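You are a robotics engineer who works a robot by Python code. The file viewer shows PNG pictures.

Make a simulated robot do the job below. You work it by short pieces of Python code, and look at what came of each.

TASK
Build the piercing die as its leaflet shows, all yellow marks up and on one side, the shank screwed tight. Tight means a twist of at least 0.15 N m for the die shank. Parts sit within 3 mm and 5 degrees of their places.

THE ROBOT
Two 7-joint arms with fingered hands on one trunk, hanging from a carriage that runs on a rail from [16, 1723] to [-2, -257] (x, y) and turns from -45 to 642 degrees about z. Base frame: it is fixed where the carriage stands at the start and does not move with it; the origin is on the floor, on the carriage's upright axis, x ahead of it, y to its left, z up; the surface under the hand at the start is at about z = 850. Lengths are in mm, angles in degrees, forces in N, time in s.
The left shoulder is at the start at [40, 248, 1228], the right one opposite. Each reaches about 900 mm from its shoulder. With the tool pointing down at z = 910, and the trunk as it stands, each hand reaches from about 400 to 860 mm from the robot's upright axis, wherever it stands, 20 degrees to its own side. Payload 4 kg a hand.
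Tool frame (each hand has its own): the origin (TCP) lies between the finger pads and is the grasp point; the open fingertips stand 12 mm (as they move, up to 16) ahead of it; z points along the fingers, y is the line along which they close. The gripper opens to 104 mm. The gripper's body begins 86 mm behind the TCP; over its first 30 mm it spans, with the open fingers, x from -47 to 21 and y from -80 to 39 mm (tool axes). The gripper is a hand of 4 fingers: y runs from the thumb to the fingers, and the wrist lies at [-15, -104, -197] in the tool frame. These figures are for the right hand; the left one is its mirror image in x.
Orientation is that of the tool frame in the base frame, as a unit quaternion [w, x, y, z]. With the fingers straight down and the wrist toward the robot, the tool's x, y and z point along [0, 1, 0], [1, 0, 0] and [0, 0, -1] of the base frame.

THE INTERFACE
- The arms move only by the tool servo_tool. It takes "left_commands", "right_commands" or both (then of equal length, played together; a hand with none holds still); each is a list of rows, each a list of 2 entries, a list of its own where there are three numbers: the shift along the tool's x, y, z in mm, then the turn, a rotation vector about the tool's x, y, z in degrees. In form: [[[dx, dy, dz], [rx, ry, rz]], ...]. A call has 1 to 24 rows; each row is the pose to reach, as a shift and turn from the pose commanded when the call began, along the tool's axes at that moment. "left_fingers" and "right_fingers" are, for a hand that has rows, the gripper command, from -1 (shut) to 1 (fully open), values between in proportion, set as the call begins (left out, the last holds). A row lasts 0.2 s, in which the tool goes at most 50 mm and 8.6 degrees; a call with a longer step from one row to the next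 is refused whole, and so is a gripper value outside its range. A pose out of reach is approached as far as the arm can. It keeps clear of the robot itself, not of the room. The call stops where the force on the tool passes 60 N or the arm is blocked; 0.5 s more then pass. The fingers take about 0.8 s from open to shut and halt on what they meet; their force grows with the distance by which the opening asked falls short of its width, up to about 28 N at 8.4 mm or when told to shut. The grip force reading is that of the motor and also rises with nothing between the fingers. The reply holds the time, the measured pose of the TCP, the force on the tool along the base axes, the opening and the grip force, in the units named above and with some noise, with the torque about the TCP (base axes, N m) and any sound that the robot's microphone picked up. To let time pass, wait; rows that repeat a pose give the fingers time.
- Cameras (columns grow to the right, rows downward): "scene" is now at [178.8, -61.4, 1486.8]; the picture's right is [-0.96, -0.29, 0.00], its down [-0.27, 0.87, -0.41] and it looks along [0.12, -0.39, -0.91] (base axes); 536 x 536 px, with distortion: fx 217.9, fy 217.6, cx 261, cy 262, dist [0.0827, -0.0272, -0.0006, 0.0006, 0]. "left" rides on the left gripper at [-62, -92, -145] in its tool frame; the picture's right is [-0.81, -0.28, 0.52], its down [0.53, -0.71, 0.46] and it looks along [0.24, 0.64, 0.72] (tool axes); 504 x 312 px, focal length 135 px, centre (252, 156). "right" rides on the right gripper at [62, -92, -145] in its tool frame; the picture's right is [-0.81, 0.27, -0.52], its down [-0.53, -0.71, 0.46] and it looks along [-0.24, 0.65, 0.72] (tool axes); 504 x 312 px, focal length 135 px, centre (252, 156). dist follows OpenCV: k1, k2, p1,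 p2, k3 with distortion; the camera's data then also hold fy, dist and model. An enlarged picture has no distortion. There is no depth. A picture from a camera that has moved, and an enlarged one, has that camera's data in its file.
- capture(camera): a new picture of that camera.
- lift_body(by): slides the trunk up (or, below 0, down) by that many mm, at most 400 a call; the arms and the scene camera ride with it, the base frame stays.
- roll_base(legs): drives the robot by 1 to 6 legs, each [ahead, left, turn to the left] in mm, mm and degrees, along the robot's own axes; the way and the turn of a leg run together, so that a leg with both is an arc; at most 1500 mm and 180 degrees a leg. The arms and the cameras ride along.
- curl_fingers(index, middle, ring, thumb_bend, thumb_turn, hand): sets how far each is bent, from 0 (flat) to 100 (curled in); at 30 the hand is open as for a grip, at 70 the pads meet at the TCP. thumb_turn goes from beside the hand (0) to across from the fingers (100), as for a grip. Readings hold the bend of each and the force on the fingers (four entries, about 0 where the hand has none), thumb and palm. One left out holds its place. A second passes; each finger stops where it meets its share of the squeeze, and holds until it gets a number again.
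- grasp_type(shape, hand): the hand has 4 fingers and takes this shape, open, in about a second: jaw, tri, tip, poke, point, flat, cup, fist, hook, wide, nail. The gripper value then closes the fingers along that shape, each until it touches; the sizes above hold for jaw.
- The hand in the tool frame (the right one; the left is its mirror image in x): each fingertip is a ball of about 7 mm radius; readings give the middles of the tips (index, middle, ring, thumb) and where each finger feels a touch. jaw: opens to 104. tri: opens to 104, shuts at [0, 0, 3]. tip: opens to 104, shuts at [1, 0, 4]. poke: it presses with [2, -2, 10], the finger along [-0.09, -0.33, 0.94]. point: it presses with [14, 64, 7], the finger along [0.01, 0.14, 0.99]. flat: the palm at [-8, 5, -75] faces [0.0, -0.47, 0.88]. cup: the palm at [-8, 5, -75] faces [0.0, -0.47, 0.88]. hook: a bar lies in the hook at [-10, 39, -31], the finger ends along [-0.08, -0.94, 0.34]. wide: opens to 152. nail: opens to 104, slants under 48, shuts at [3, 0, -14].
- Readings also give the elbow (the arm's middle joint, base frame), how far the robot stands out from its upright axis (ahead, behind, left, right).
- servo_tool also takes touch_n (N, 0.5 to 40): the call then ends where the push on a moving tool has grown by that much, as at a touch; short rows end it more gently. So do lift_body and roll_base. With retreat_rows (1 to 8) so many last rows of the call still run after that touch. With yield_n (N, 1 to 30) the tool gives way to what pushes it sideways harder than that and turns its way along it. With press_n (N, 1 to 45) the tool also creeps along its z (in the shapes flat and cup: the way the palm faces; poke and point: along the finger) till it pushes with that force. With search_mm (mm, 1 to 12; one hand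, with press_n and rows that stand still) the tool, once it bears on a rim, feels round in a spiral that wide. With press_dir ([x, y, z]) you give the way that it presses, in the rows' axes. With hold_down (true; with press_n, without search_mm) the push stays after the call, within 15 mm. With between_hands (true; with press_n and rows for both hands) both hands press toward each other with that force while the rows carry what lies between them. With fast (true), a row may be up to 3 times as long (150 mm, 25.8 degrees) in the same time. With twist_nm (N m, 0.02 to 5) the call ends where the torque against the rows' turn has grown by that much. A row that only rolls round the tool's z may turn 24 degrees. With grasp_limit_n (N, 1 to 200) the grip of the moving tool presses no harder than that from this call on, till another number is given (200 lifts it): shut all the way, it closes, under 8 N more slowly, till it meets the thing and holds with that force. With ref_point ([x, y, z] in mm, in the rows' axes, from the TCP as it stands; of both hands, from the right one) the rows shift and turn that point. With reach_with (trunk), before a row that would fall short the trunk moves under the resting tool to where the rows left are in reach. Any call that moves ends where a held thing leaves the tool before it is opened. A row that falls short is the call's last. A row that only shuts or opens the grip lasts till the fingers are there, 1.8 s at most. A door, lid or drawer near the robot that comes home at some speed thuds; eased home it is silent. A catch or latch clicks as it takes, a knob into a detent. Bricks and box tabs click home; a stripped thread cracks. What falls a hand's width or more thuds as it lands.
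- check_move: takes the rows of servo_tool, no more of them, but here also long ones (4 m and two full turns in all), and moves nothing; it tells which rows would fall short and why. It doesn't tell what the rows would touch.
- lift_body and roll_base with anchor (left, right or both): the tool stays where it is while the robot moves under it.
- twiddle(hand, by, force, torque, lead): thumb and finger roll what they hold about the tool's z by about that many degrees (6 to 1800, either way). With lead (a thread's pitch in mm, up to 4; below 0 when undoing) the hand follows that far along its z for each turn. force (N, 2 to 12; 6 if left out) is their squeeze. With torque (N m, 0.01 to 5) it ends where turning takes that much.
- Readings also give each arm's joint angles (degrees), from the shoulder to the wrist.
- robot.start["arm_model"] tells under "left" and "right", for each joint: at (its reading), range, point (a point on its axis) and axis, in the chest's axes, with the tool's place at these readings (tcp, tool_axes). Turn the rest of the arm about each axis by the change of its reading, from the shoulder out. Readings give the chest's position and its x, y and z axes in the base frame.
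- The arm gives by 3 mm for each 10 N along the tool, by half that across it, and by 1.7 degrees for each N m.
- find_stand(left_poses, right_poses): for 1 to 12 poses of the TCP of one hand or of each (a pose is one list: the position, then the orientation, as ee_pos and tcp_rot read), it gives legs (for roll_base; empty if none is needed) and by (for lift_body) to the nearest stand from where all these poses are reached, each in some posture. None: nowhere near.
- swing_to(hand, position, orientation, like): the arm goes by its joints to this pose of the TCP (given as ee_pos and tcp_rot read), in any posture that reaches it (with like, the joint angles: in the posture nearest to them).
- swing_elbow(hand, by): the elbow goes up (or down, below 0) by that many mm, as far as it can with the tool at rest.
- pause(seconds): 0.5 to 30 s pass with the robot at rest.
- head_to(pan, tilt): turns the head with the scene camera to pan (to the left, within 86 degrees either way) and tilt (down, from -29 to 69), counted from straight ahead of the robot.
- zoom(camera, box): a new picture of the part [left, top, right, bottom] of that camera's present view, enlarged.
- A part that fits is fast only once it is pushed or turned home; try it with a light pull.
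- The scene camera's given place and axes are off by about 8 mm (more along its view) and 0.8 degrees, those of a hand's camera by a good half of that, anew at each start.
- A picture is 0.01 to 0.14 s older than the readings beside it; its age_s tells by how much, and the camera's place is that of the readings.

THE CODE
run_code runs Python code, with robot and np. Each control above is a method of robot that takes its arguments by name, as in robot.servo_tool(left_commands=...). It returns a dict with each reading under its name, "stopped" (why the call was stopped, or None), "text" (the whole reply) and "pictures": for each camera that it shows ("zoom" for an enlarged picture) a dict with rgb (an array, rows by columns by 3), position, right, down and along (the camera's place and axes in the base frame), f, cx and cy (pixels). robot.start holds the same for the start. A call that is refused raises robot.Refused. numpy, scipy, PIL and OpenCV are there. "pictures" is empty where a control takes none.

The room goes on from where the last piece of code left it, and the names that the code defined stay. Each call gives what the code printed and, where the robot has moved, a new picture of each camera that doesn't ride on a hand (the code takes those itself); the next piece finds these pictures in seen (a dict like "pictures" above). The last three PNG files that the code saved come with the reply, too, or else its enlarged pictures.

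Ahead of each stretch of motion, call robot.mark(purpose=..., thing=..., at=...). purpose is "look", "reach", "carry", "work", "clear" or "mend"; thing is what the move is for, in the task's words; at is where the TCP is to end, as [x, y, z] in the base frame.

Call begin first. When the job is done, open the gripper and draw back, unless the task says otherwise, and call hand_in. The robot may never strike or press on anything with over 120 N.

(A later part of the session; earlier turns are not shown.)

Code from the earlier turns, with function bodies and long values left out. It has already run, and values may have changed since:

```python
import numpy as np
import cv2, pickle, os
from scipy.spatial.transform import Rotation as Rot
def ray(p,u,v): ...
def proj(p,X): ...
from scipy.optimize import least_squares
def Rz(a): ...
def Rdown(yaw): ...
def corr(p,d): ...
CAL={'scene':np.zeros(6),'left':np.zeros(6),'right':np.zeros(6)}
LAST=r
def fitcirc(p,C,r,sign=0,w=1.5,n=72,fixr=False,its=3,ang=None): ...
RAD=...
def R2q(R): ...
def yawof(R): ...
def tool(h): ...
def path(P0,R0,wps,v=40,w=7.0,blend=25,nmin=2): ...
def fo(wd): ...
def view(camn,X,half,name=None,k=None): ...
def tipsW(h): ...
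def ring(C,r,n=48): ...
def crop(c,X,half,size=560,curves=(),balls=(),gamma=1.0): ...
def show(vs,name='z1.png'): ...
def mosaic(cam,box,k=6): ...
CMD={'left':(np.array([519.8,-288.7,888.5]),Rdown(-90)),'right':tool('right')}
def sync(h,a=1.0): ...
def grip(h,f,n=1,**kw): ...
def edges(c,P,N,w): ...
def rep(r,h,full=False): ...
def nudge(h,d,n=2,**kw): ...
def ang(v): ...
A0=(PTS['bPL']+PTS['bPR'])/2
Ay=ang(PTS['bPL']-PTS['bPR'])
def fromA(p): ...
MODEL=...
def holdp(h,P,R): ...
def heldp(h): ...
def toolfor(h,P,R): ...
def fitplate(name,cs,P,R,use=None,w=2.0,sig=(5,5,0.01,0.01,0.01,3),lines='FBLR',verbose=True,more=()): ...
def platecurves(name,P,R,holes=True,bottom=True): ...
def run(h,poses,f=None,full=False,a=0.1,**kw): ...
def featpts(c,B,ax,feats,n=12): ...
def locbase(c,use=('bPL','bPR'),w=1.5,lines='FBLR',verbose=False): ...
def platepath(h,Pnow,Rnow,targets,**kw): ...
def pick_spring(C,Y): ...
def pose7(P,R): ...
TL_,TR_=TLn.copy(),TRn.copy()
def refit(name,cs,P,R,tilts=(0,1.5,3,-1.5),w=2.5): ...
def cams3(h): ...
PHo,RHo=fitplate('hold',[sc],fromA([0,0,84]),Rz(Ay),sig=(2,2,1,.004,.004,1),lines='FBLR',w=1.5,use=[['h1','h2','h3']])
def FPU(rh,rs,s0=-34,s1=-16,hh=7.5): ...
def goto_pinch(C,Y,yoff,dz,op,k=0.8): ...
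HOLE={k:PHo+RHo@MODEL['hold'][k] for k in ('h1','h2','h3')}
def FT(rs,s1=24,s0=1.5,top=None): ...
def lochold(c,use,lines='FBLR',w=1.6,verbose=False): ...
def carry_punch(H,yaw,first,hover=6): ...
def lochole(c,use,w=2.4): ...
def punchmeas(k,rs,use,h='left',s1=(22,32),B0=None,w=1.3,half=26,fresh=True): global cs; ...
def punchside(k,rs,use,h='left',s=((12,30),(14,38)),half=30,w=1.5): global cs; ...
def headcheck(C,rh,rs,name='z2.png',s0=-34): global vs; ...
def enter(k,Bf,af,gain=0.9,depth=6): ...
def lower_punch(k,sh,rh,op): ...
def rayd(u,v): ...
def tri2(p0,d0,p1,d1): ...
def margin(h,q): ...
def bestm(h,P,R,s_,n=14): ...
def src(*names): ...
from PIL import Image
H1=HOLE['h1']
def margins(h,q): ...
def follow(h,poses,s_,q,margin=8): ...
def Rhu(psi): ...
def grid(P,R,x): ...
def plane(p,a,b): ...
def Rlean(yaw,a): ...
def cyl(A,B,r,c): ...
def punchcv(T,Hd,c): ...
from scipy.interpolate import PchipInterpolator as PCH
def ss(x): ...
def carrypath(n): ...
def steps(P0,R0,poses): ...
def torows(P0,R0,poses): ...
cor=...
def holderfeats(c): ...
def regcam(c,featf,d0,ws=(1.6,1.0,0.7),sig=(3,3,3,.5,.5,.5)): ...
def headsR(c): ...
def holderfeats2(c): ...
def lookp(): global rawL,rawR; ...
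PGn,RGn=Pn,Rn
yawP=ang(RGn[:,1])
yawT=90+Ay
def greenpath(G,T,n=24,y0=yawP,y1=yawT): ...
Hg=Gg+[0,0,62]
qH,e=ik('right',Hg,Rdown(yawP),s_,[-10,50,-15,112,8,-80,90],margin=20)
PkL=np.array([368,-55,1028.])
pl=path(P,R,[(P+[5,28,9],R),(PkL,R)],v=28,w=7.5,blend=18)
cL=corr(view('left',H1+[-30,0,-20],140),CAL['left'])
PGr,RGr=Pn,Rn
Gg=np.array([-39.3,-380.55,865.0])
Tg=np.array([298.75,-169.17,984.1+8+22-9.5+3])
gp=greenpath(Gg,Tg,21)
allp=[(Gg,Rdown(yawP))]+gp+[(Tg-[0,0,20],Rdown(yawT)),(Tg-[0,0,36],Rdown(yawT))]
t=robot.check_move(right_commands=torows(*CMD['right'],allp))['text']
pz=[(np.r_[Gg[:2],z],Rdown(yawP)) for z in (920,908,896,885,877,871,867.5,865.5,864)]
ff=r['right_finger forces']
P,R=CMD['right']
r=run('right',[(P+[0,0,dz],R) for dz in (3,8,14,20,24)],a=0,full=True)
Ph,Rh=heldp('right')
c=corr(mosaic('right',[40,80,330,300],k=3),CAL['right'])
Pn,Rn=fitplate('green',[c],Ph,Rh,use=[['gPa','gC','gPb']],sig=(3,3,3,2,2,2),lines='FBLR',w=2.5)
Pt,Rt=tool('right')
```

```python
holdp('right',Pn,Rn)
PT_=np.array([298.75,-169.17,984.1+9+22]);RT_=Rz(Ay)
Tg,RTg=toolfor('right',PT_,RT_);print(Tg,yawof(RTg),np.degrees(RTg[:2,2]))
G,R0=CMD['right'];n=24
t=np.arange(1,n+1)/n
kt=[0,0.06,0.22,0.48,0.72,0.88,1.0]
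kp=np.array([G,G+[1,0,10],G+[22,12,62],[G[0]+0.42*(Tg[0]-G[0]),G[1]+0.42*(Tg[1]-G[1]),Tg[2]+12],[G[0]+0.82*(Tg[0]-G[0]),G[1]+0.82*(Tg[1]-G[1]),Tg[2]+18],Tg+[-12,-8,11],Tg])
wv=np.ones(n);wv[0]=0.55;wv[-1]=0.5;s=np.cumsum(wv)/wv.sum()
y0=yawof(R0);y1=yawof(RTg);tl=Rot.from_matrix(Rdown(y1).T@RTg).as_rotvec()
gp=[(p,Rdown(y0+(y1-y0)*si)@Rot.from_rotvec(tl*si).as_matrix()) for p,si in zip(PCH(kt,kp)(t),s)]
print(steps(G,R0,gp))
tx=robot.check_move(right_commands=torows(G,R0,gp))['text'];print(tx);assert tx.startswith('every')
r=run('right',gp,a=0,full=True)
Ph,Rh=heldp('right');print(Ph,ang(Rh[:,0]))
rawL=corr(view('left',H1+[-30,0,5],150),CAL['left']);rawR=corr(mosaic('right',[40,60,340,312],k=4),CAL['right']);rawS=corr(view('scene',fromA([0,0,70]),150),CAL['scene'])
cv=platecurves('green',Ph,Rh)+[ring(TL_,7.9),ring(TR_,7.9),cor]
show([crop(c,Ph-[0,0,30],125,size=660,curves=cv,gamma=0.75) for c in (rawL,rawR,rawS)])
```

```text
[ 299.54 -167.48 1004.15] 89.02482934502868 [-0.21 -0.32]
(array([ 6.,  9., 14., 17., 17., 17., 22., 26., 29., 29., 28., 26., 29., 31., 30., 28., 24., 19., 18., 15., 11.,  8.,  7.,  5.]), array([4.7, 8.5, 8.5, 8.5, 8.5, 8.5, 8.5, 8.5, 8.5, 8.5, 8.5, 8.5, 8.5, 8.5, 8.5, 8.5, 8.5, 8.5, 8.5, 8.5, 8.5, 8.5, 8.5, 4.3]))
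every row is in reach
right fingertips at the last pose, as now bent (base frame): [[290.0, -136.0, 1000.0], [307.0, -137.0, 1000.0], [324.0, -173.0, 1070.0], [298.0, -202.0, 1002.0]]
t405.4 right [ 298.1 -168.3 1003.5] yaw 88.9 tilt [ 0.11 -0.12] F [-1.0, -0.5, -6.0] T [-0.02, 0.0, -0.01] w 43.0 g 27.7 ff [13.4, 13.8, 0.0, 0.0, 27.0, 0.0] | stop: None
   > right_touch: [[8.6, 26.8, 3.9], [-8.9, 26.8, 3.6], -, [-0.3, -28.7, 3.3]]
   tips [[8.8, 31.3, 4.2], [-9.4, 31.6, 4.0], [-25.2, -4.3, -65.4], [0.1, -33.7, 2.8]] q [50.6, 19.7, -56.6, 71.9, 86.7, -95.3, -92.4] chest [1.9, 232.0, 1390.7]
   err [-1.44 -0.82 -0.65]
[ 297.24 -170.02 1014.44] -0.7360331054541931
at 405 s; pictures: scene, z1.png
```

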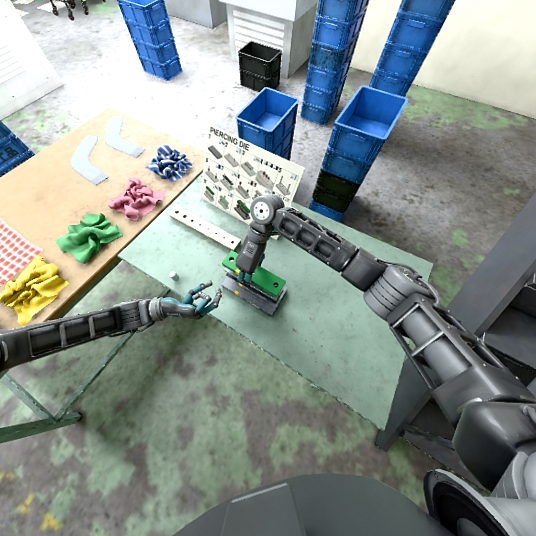

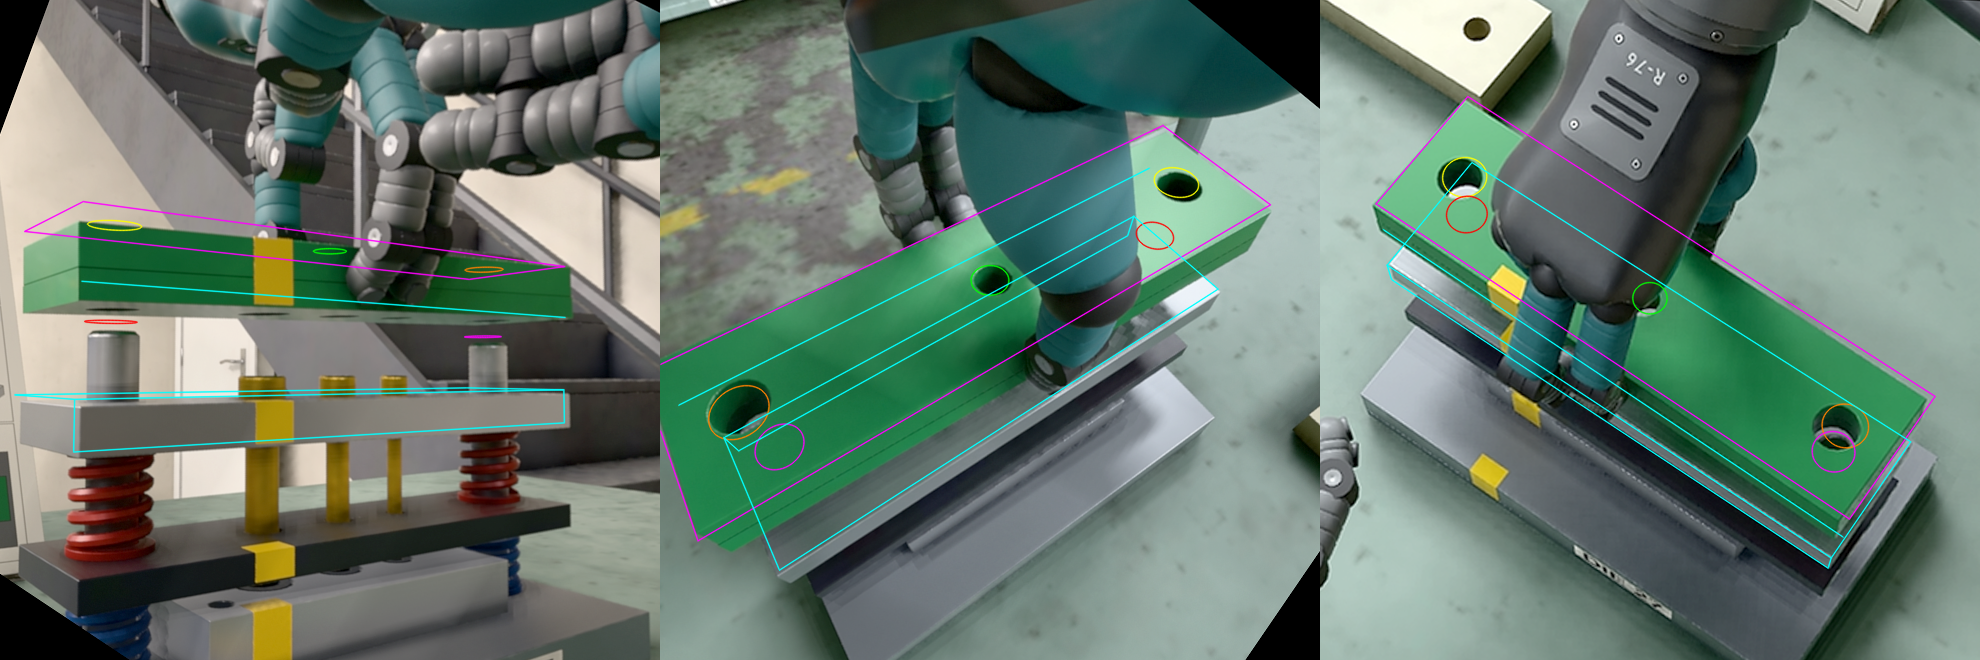

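```python
def linefe(c,P0,R0,L):
    F=[]
    for a,b,nrm,n in L:
        a=P0+R0@np.array(a,float);b=P0+R0@np.array(b,float);t=(b-a)/np.linalg.norm(b-a)
        P=a+np.linspace(0,1,n)[:,None]*(b-a);N=np.cross(t,P-c['position']);N/=np.linalg.norm(N,axis=1)[:,None];N*=np.sign(N@(R0@np.array(nrm,float)))[:,None]
        F.append((P,N,np.tile(t,(n,1))))
    return F
def sidefe(c,L):
    F=[]
    for C,r_,z0,z1 in L:
        P,N,T,I=featpts(c,np.r_[C[:2],0.],np.array([0,0,1.]),[('side',1,r_,z0,z1),('side',-1,r_,z0,z1)],n=8)
        F.append((P[I==0],N[I==0],T[I==0]));F.append((P[I==1],N[I==1],T[I==1]))
    return F
def featL(c):
    return linefe(c,PHo,RHo,[((100,28,-14),(-100,28,-14),(0,0,-1),16),((105,25,-14),(105,-25,-14),(0,0,-1),6),((75,-28,0),(40,-28,0),(0,0,1),5),((105,-28,-2),(105,-28,-12),(1,0,0),6),((105,28,-2),(105,28,-12),(1,0,0),6),((-105,28,-2),(-105,28,-12),(-1,0,0),6)])+sidefe(c,[(HOLE['h1'],5.85,925,943),(HOLE['h2'],4.5,925,943),(HOLE['h3'],3.1,925,943)])
def featR(c):
    return linefe(c,PHo,RHo,[((100,-28,0),(-100,-28,0),(0,-1,0),20),((-105,-26,0),(-105,-12,0),(-1,0,0),6),((105,-26,0),(105,-14,0),(1,0,0),5)])+linefe(c,A0,Rz(Ay),[((105,-60,0),(-60,-60,0),(0,-1,0),16),((110,-58,0),(110,-35,0),(1,0,0),6)])
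cL,dL=regcam(rawL,featL,[0,-1.0,2.6,-0.4,0,0.3],ws=(2.0,1.0,0.7))
cR,dR=regcam(rawR,featR,[0,0,0,0,0,0],ws=(3.5,1.5,0.7),sig=(3,3,2,.3,.3,.3))
cS=locbase(rawS,use=[],verbose=True)
show([crop(cL,Ph-[0,0,30],120,size=950,curves=[f[0] for f in featL(cL)]+[ring(TL_,7.9),ring(TR_,7.9)],gamma=0.75),crop(cR,Ph-[0,0,50],135,size=950,curves=[f[0] for f in featR(cR)]+[ring(TL_,7.9),ring(TR_,7.9)],gamma=0.75)])
```

```text
cam shift [ 0.84 -2.98  3.11 -0.    0.49 -0.1 ] res [-0.02, 0.09, -0.01, 0.31, -0.19, 0.07, -0.05, 0.05, -0.25, -0.24, -0.16, -0.56]
cam shift [ 2.73  1.64 -0.18 -0.1   0.33  0.37] res [0.03, 0.11, -0.16, -0.04, 0.17]
base [ 298.47 -169.41  877.38] A [-0.33 -0.19  0.27] yaw -0.05 tilt [-0.  0.] used [] holeres 0.00 edges [78] med 0.10
at 405 s; pictures: z1.png
```

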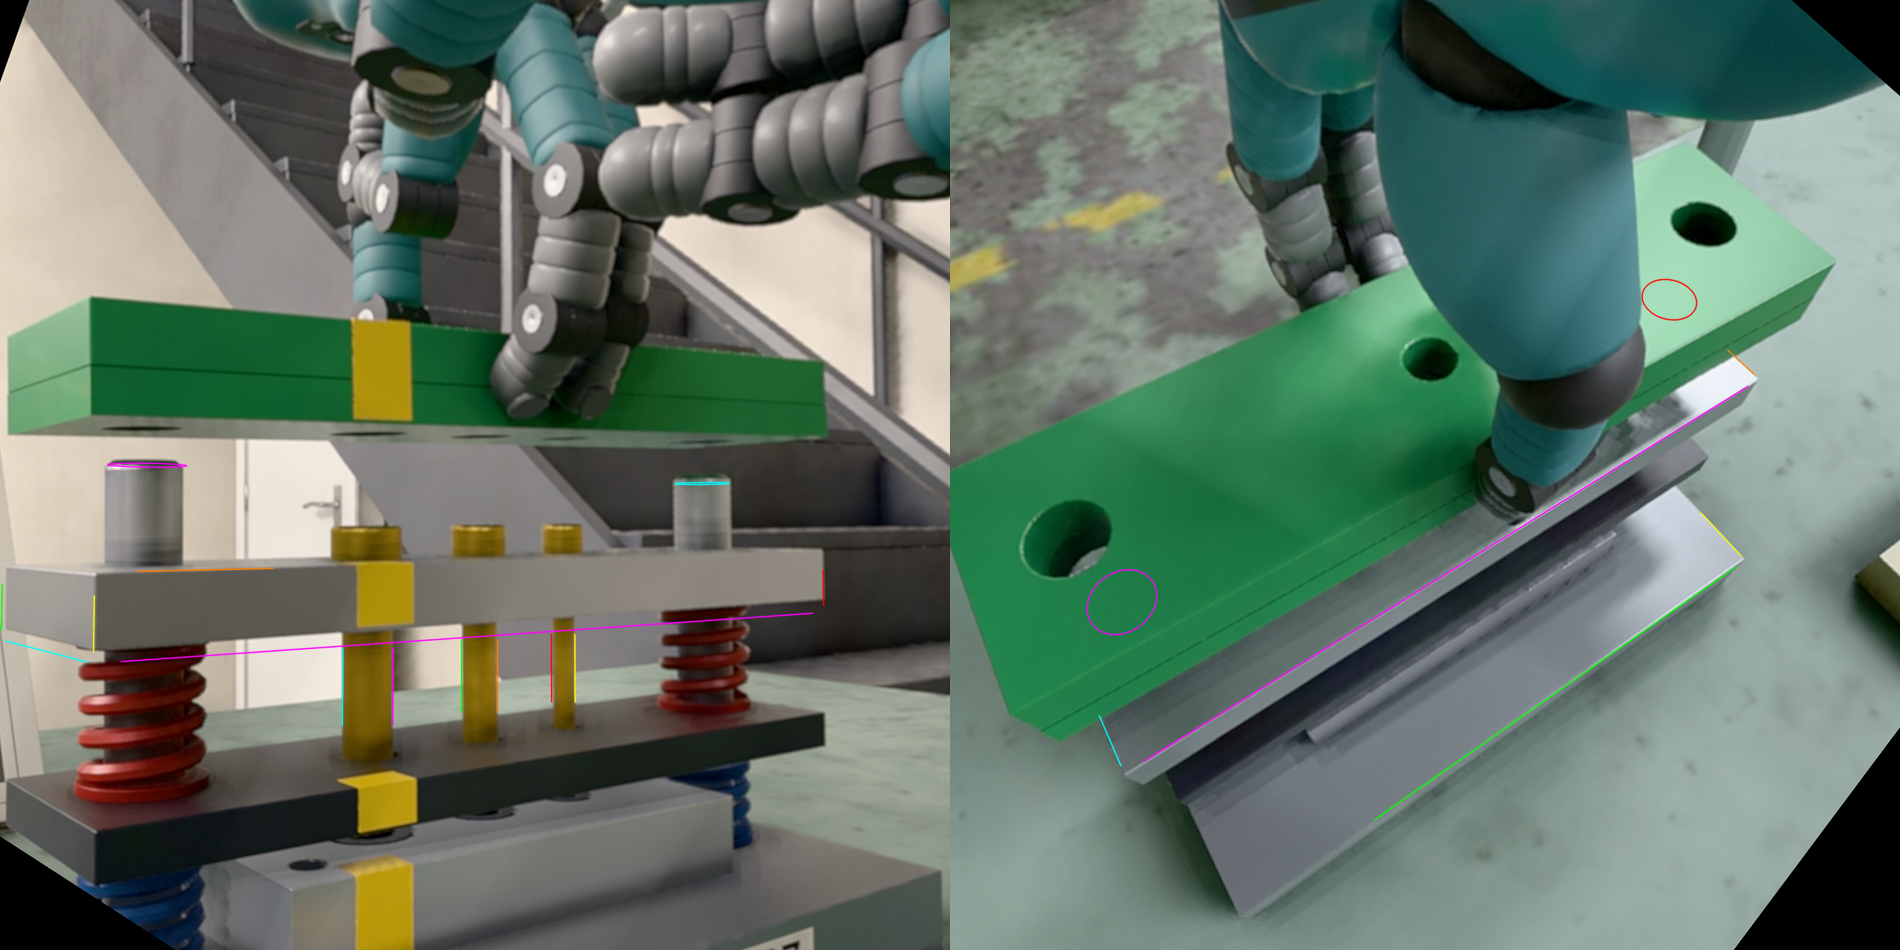

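```python
vL=crop(cL,Ph-[0,0,30],120,size=950)
pts=[((105,28,0),(94,571)),((105,28,-14),(95,650)),((105,-28,0),(6,569)),((105,-28,-14),(7,623)),((-105,28,0),(823,548)),((-105,28,-14),(824,596))]
Qd=Rot.from_rotvec(np.radians(dL[3:])).as_matrix()
dirs=np.array([ray(vL,*uv)[1] for _,uv in pts])@Qd;Xs=PHo+np.array([p for p,_ in pts],float)@RHo.T
def f_(d):
    D=dirs@Rot.from_rotvec(np.radians(d[3:])).as_matrix().T
    return np.r_[np.cross(D,Xs-rawL['position']-d[:3]).ravel()/0.3,d/[3,3,3,.5,.5,.5]]
s=least_squares(f_,np.zeros(6));print(s.x,np.abs(s.fun).max())
cL,dL=regcam(rawL,featL,s.x,ws=(0.9,0.7,0.6))
def gL(c,P,R): return linefe(c,P,R,[((100,28,0),(25,28,0),(0,0,1),10),((-50,28,0),(-100,28,0),(0,0,1),8),((105,25,0),(105,-25,0),(0,0,1),8),((105,24,-22),(105,-25,-22),(0,0,-1),6),((100,28,-22),(25,28,-22),(0,0,-1),8),((-40,28,-22),(-100,28,-22),(0,0,-1),8),((105,-28,-2),(105,-28,-20),(1,0,0),8),((105,28,-2),(105,28,-20),(1,0,0),8),((-105,28,-2),(-105,28,-20),(-1,0,0),8)])
def gR(c,P,R): return linefe(c,P,R,[((-100,28,0),(-20,28,0),(0,1,0),10),((-105,24,0),(-105,-24,0),(-1,0,0),8),((105,24,0),(105,-24,0),(1,0,0),8),((100,-28,0),(30,-28,0),(0,-1,0),8),((-100,-28,-22),(-20,-28,-22),(0,-1,0),8),((100,-28,-22),(40,-28,-22),(0,-1,0),8)])
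def gS(c,P,R): return linefe(c,P,R,[((100,-28,0),(60,-28,0),(0,-1,0),6),((-100,-28,0),(-15,-28,0),(0,-1,0),10),((105,24,0),(105,-24,0),(1,0,0),8),((-105,24,0),(-105,-24,0),(-1,0,0),8),((100,28,0),(55,28,0),(0,1,0),6),((-100,28,0),(-25,28,0),(0,1,0),8)])
def fitobj(cf,P,R,ws=(2.5,1.5,0.8,0.6),sig=(3,3,3,3,3,3),wt=None,holes=()):
    x=np.zeros(6);pose=lambda x:(P+x[:3],Rot.from_rotvec(np.radians(x[3:])).as_matrix()@R)
    for w in ws:
        Pc,Rc=pose(x);E=[];O=[]
        for c,f in cf:
            F=f(c,Pc,Rc);Pp,N,T=[np.vstack([a[i] for a in F]) for i in range(3)];I=np.concatenate([[i]*len(a[0]) for i,a in enumerate(F)])
            Q,ok=edges(c,Pp,N,w);nn=np.cross(Q-c['position'],T);nn/=np.linalg.norm(nn,axis=1)[:,None];nn*=np.sign((nn*N).sum(1))[:,None]
            E.append(((Pp-Pc)@Rc,Q,nn,ok,I))
        for c,n_ in holes:
            C,rr,e=fitcirc(c,Pc+Rc@MODEL['green'][n_],RAD[n_][0],1,w=max(w,0.8))
            if e<0.16 and abs(rr-RAD[n_][0])<0.5: O.append((c,n_,C))
        def res(x):
            p,r=pose(x);return [((Q-p-L@r.T)*nn).sum(1) for L,Q,nn,ok,I in E]
        def g(x):
            p,r=pose(x);o=np.concatenate([e[E[i][3]]/0.3 for i,e in enumerate(res(x))]+[np.cross(p+r@MODEL['green'][n_]-C,(C-c['position'])/np.linalg.norm(C-c['position']))/0.15 for c,n_,C in O])
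            return np.r_[np.sign(o)*np.sqrt(np.log1p(o**2)),x/np.array(sig)]
        x=least_squares(g,x).x
    for e,(L,Q,nn,ok,I) in zip(res(x),E): print('   res',[round(float(np.median(e[(I==i)&ok])),2) if ((I==i)&ok).any() else None for i in range(I.max()+1)])
    Pn,Rn=pose(x);print('   holes',[(c['cam'][0]+n_,np.round(C-Pn-Rn@MODEL['green'][n_],2).tolist()) for c,n_,C in O])
    print('plate',Pn,'yaw %.2f'%(ang(Rn[:,0])-Ay),'tilt',np.degrees(Rn[:2,2]))
    for sx,T_ in ((85,TL_),(-85,TR_)): print('  hole bottom - pillar top',Pn+Rn@[sx,0,-22]-T_)
    return Pn,Rn
Rgs=Rot.from_euler('y',1.7,degrees=True).as_matrix()@Rh
Pn,Rn=fitobj([(cL,gL),(cR,gR),(cS,gS)],Ph+[2.2,1,-0.8],Rgs,holes=[(cR,'gPa'),(cR,'gC'),(cR,'gPb'),(cS,'gPa'),(cS,'gPb')])
cv=platecurves('green',Pn,Rn)+[ring(TL_,7.9),ring(TR_,7.9),cor]+[ring(Pn+Rn@[sx,0,-22],8.25) for sx in (85,-85)]
show([crop(c,Ph-[0,0,20],120,size=950,curves=cv,gamma=0.75) for c in (cL,cR)])
```

```text
[-0.34  0.84  1.62 -0.03 -0.12  0.5 ] 3.7018424154784313
cam shift [-0.34  0.81  1.78  0.01  0.06  0.48] res [-0.01, 0.0, -0.03, 0.0, -0.19, 0.16, 0.05, 0.15, -0.26, -0.18, -0.24, -0.52]
   res [-0.13, 0.14, -0.13, 0.04, -0.23, 0.05, 0.18, 0.15, -0.38]
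   res [-0.17, 0.41, -0.08, -0.11, 0.15, -0.26]
   res [0.02, -0.15, -0.28, 0.31, -0.2, 0.09]
   holes [('rgPa', [-0.23, 0.06, 0.04]), ('rgC', [0.24, 0.09, 0.02]), ('rgPb', [0.23, 0.19, -0.01]), ('sgPa', [0.14, 0.12, 0.04]), ('sgPb', [0.16, -0.2, -0.01])]
plate [ 299.73 -168.33 1012.92] yaw -0.71 tilt [ 0.78 -0.28]
  hole bottom - pillar top [ 0.84 -0.41  5.64]
  hole bottom - pillar top [0.58 2.28 7.98]
at 405 s; pictures: z1.png
```

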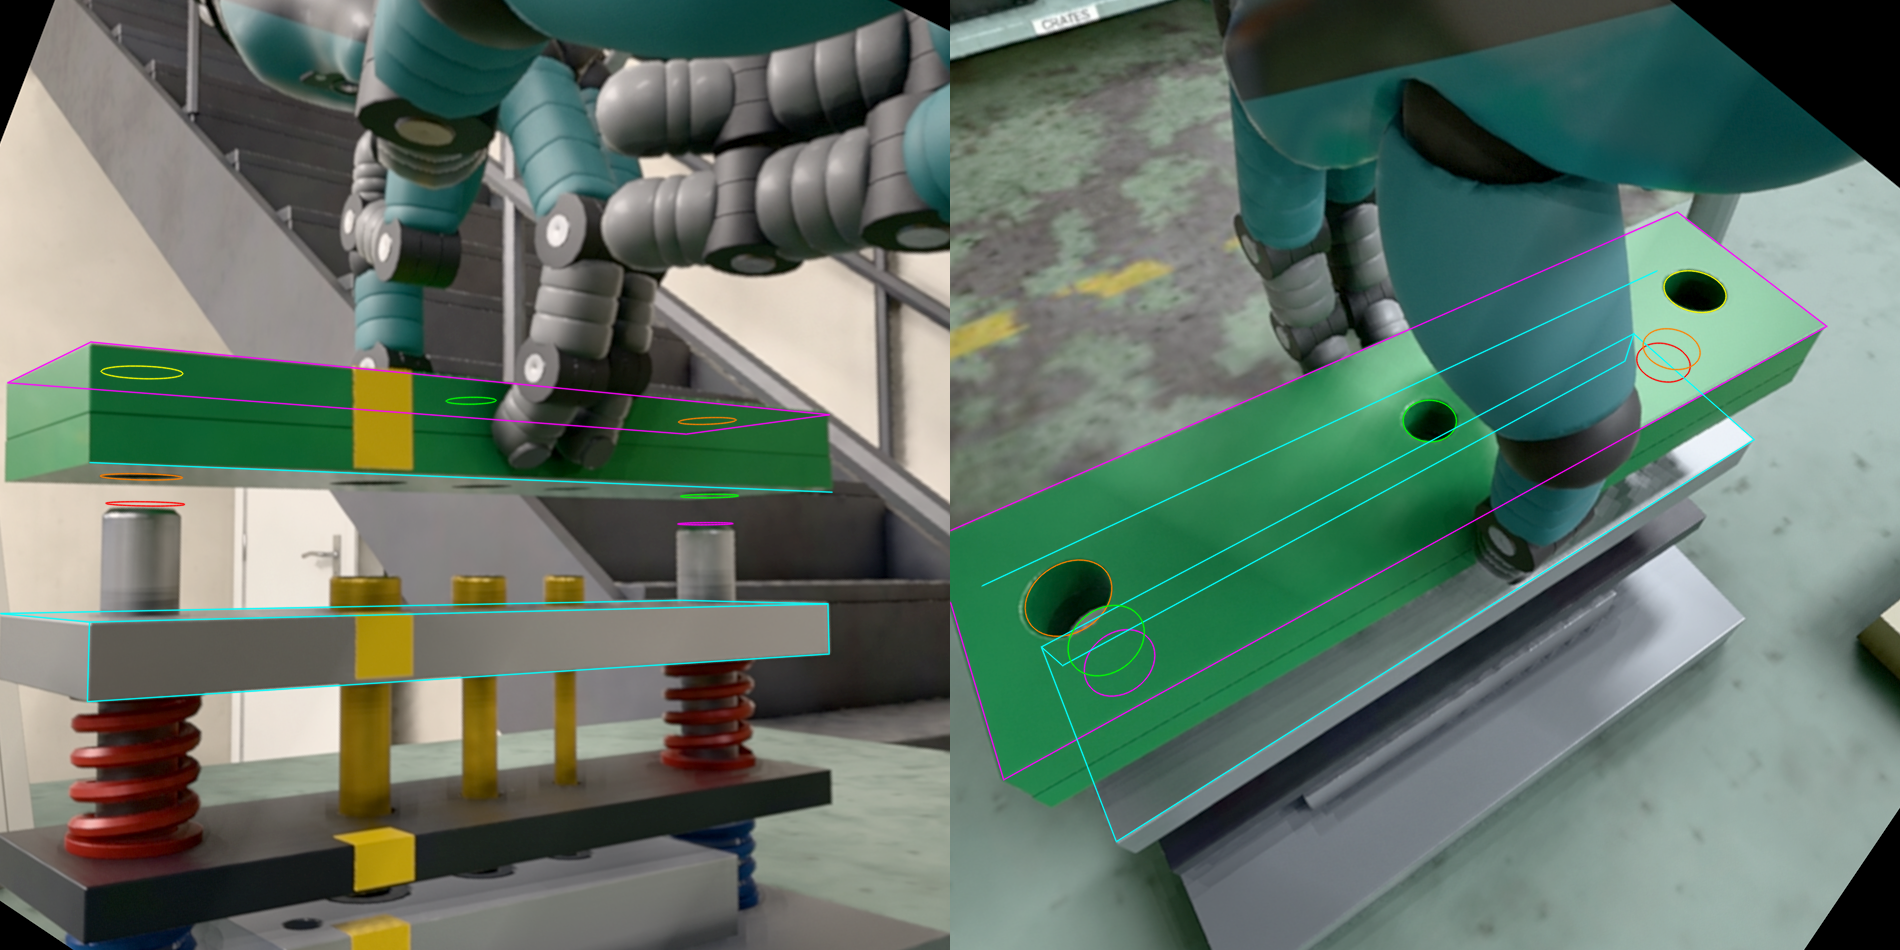

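```python
print(ang(RHo[:,0])-Ay,np.degrees(RHo[:2,2]))
holdp('right',Pn,Rn)
Rt_=Rz(ang(RHo[:,0]));xy=PHo[:2]+[-0.1,0]
tg=[(np.r_[xy,z],Rt_) for z in (1010,1007,1004.5,1002,998,994,990,986.5,984,982.3)]
r=platepath('right',Pn,Rn,tg,touch_n=4.0,full=True)
Ph,Rh=heldp('right');print(Ph)
rawL=corr(view('left',H1+[-30,0,5],150),CAL['left'])
show([crop(rawL,H1+[-25,0,5],115,size=1300,gamma=0.75)])
```

```text
0.2945879637118846 [0. 0.]
t407.7 right [ 297.1 -166.8  974.3] yaw 90.0 tilt [ 0.8  -0.34] F [-0.4, 0.1, -5.6] T [-0.01, -0.02, -0.04] w 43.0 g 28.3 ff [13.4, 14.0, 0.0, 0.0, 27.2, 0.0] | stop: None
   > right_touch: [[9.4, 27.0, 4.5], [-9.7, 26.7, 3.5], -, [-0.9, -29.3, 3.2]]
   tips [[8.8, 31.3, 4.2], [-9.4, 31.6, 4.0], [-25.2, -4.3, -65.4], [-1.2, -34.4, 3.2]] q [49.0, 18.8, -57.6, 69.0, 85.0, -93.1, -96.6] chest [1.8, 232.0, 1390.8]
   err [-2.25  1.56  0.79]
[ 298.61 -166.76  983.73]
at 408 s; pictures: scene, z1.png
```

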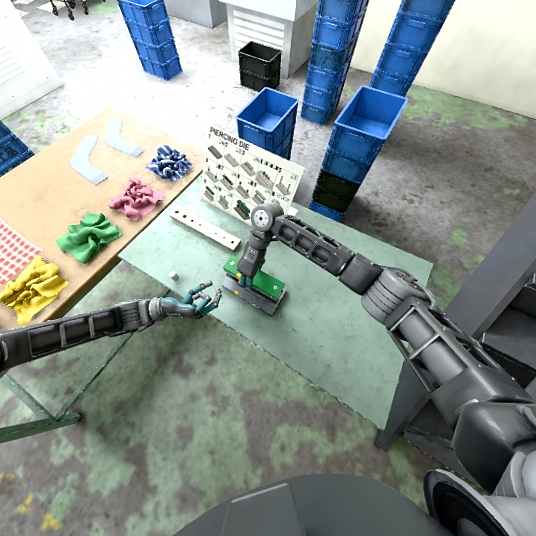

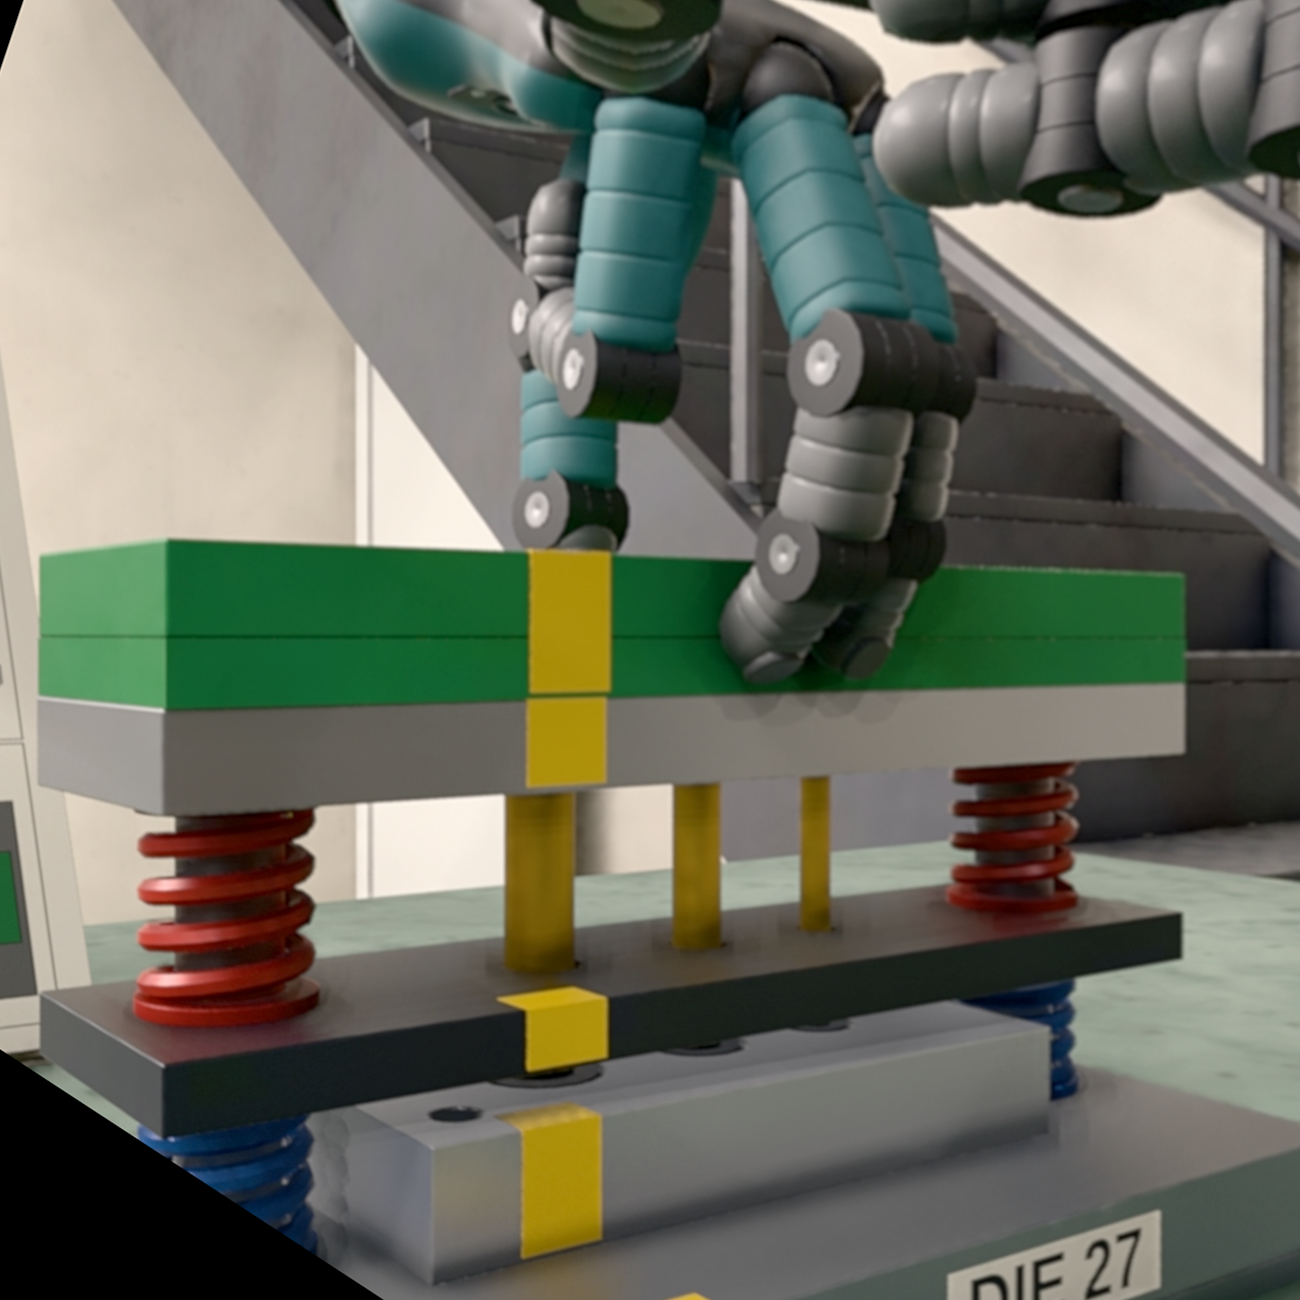

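```python
r=nudge('right',[0,0,-3.5],n=4,touch_n=6.5,full=True)
if r['right_wrist_force'][2]>-2.5:
    robot.mark(purpose='clear',thing='green top plate',at=[80.,-330.,1040.])
    r=grip('right',fo(74))
rawL=corr(view('left',H1+[-30,0,5],150),CAL['left'])
show([crop(rawL,H1+[-25,0,5],115,size=1100,gamma=0.75)])
def camat(h,P,R):
    s=1 if h=='right' else -1
    return dict(position=P+R@[62*s,-92,-145],right=R@[-0.81,0.27*s,-0.52*s],down=R@[-0.53*s,-0.71,0.46],along=R@[-0.24*s,0.65,0.72],f=135,cx=252,cy=156)
GC=np.array([299.5,-169.1,982.5])
im=robot.capture(camera='right')['pictures']['right']['rgb'].copy();im=cv2.resize(im,None,fx=2,fy=2)
for i,(P,y) in enumerate([([80,-330,1040],25),([80,-330,1040],5),([100,-320,1020],10),([130,-300,1020],15),([100,-320,1000],20)]):
    cm=camat('right',np.array(P,float),Rdown(y));uv=proj(cm,[GC,GC+[0,0,60],GC+[-105,0,0],GC+[105,0,0]]);d=cm['position']-GC
    print(P,y,uv.round().tolist(),'az %.0f el %.0f d %.0f'%(ang(d),np.degrees(np.arcsin(d[2]/np.linalg.norm(d))),np.linalg.norm(d)))
    cv2.polylines(im,[(uv[:2]*2).astype(np.int32),(uv[2:]*2).astype(np.int32)],False,[(255,0,0),(0,255,0),(0,0,255),(255,255,0),(255,0,255)][i],1)
Image.fromarray(im).save('z2.png')
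```

```text
t408.9 right [ 299.2 -167.5  976.2] yaw 90.0 tilt [ 0.92 -0.23] F [0.2, 1.0, -3.0] T [0.12, -0.06, -0.03] w 37.6 g 28.2 ff [14.1, 14.4, 0.1, 0.0, 27.2, 0.0] | stop: stopped in row 3 (right hand): the force on the tool changed by as much as was asked; the commanded pose now lies on the row's line, as far along as the tool got
   > right_touch: [[8.9, 26.0, 4.1], [-7.8, 26.0, 8.4], -, [-0.5, -30.0, 3.4]]
   > stopped in row 3 (right hand): the force on the tool changed by as much as was asked; the commanded pose now lies on the row's line, as far along as the tool got
   tips [[9.2, 27.0, 3.3], [-8.4, 27.7, 4.8], [-25.2, -4.3, -65.4], [-0.4, -31.1, 3.6]] q [49.1, 18.7, -57.4, 68.9, 85.2, -93.2, -96.6] chest [1.9, 232.0, 1390.7]
   (resync, err [-0.15  0.86  6.19] )
[80, -330, 1040] 25 [[252.0, 101.0], [264.0, 82.0], [225.0, 107.0], [270.0, 96.0]] az -156 el 29 d 412
[80, -330, 1040] 5 [[220.0, 84.0], [229.0, 61.0], [193.0, 101.0], [237.0, 74.0]] az -161 el 31 d 391
[100, -320, 1020] 10 [[231.0, 86.0], [242.0, 62.0], [201.0, 101.0], [249.0, 77.0]] az -161 el 30 d 367
[130, -300, 1020] 15 [[238.0, 99.0], [251.0, 76.0], [206.0, 114.0], [258.0, 90.0]] az -161 el 32 d 343
[100, -320, 1000] 20 [[250.0, 88.0], [265.0, 65.0], [221.0, 95.0], [269.0, 83.0]] az -158 el 26 d 369
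at 409 s; pictures: scene, z1.png, z2.png
```

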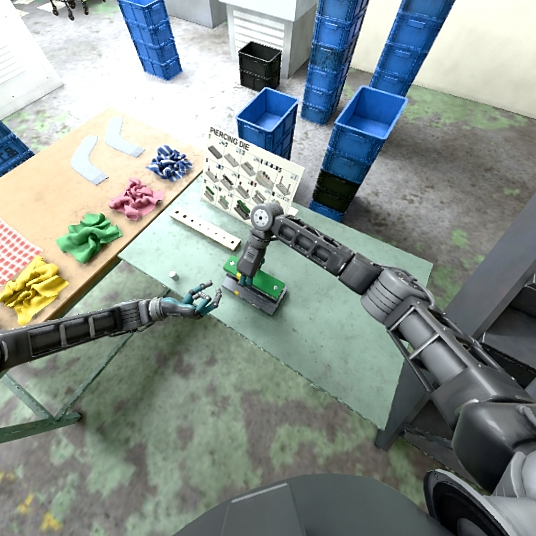

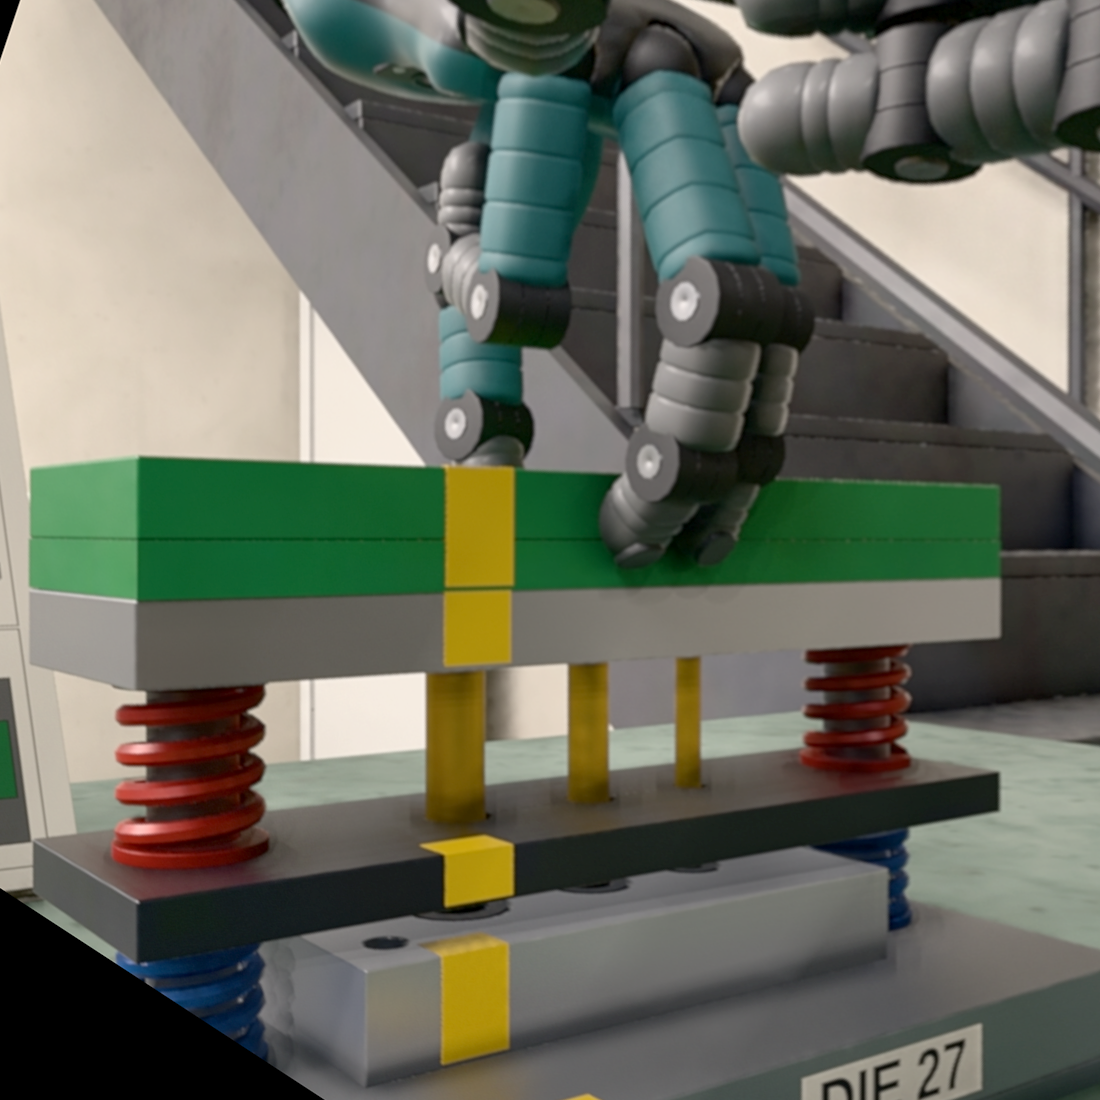

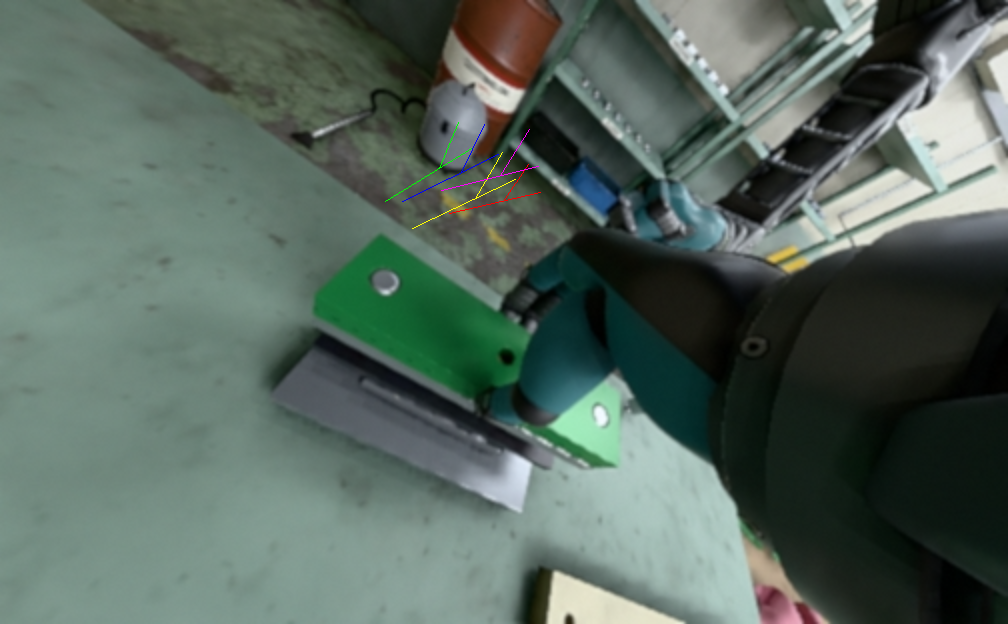

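```python
print(LAST['text'][-600:])
robot.mark(purpose='clear',thing='green top plate',at=[100.,-320.,1025.])
r=grip('right',fo(74))
rawL=corr(view('left',H1+[-30,0,5],150),CAL['left'])
show([crop(rawL,H1+[-25,0,5],115,size=1100,gamma=0.75)])
```

```text
t angles: [49.1, 18.7, -57.4, 68.9, 85.2, -93.2, -96.6]
right_elbow: [-37.4, -204.0, 1198.2]
right joints allow a turn about the tool's z of: [200.0, -90.0]
trunk travel left (down, up): [-513.0, 250.0]
robot x, y, heading: [1.0, 233.1, -46.2]
stands out: [641.0, 94.0, 530.0, 411.0]
chest position: [1.9, 232.0, 1390.7]
chest axes: [[0.6915, -0.7223, -0.0002], [0.7223, 0.6915, 0.0002], [0.0, -0.0002, 1.0]]
head pan, tilt: [-12.1, 64.0]
stopped in row 3 (right hand): the force on the tool changed by as much as was asked; the commanded pose now lies on the row's line, as far along as the tool got
t410.1 right [ 298.2 -168.6  974.8] yaw 90.0 tilt [ 0.92 -0.46] F [1.2, 0.0, 0.6] T [-0.02, -0.03, -0.01] w 72.2 g 0.1 ff [0.1, 0.0, 0.0, 0.0, 0.1, 0.0] | stop: None
   tips [[9.0, 43.9, 4.4], [-9.2, 44.1, 4.2], [-25.4, -7.2, -55.9], [-0.3, -45.8, 2.8]] q [49.1, 18.7, -57.5, 68.9, 85.0, -93.2, -96.6] chest [1.9, 231.7, 1390.8]
   err [-1.  -1.1 -1.4]
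at 410 s; pictures: scene, z1.png
```

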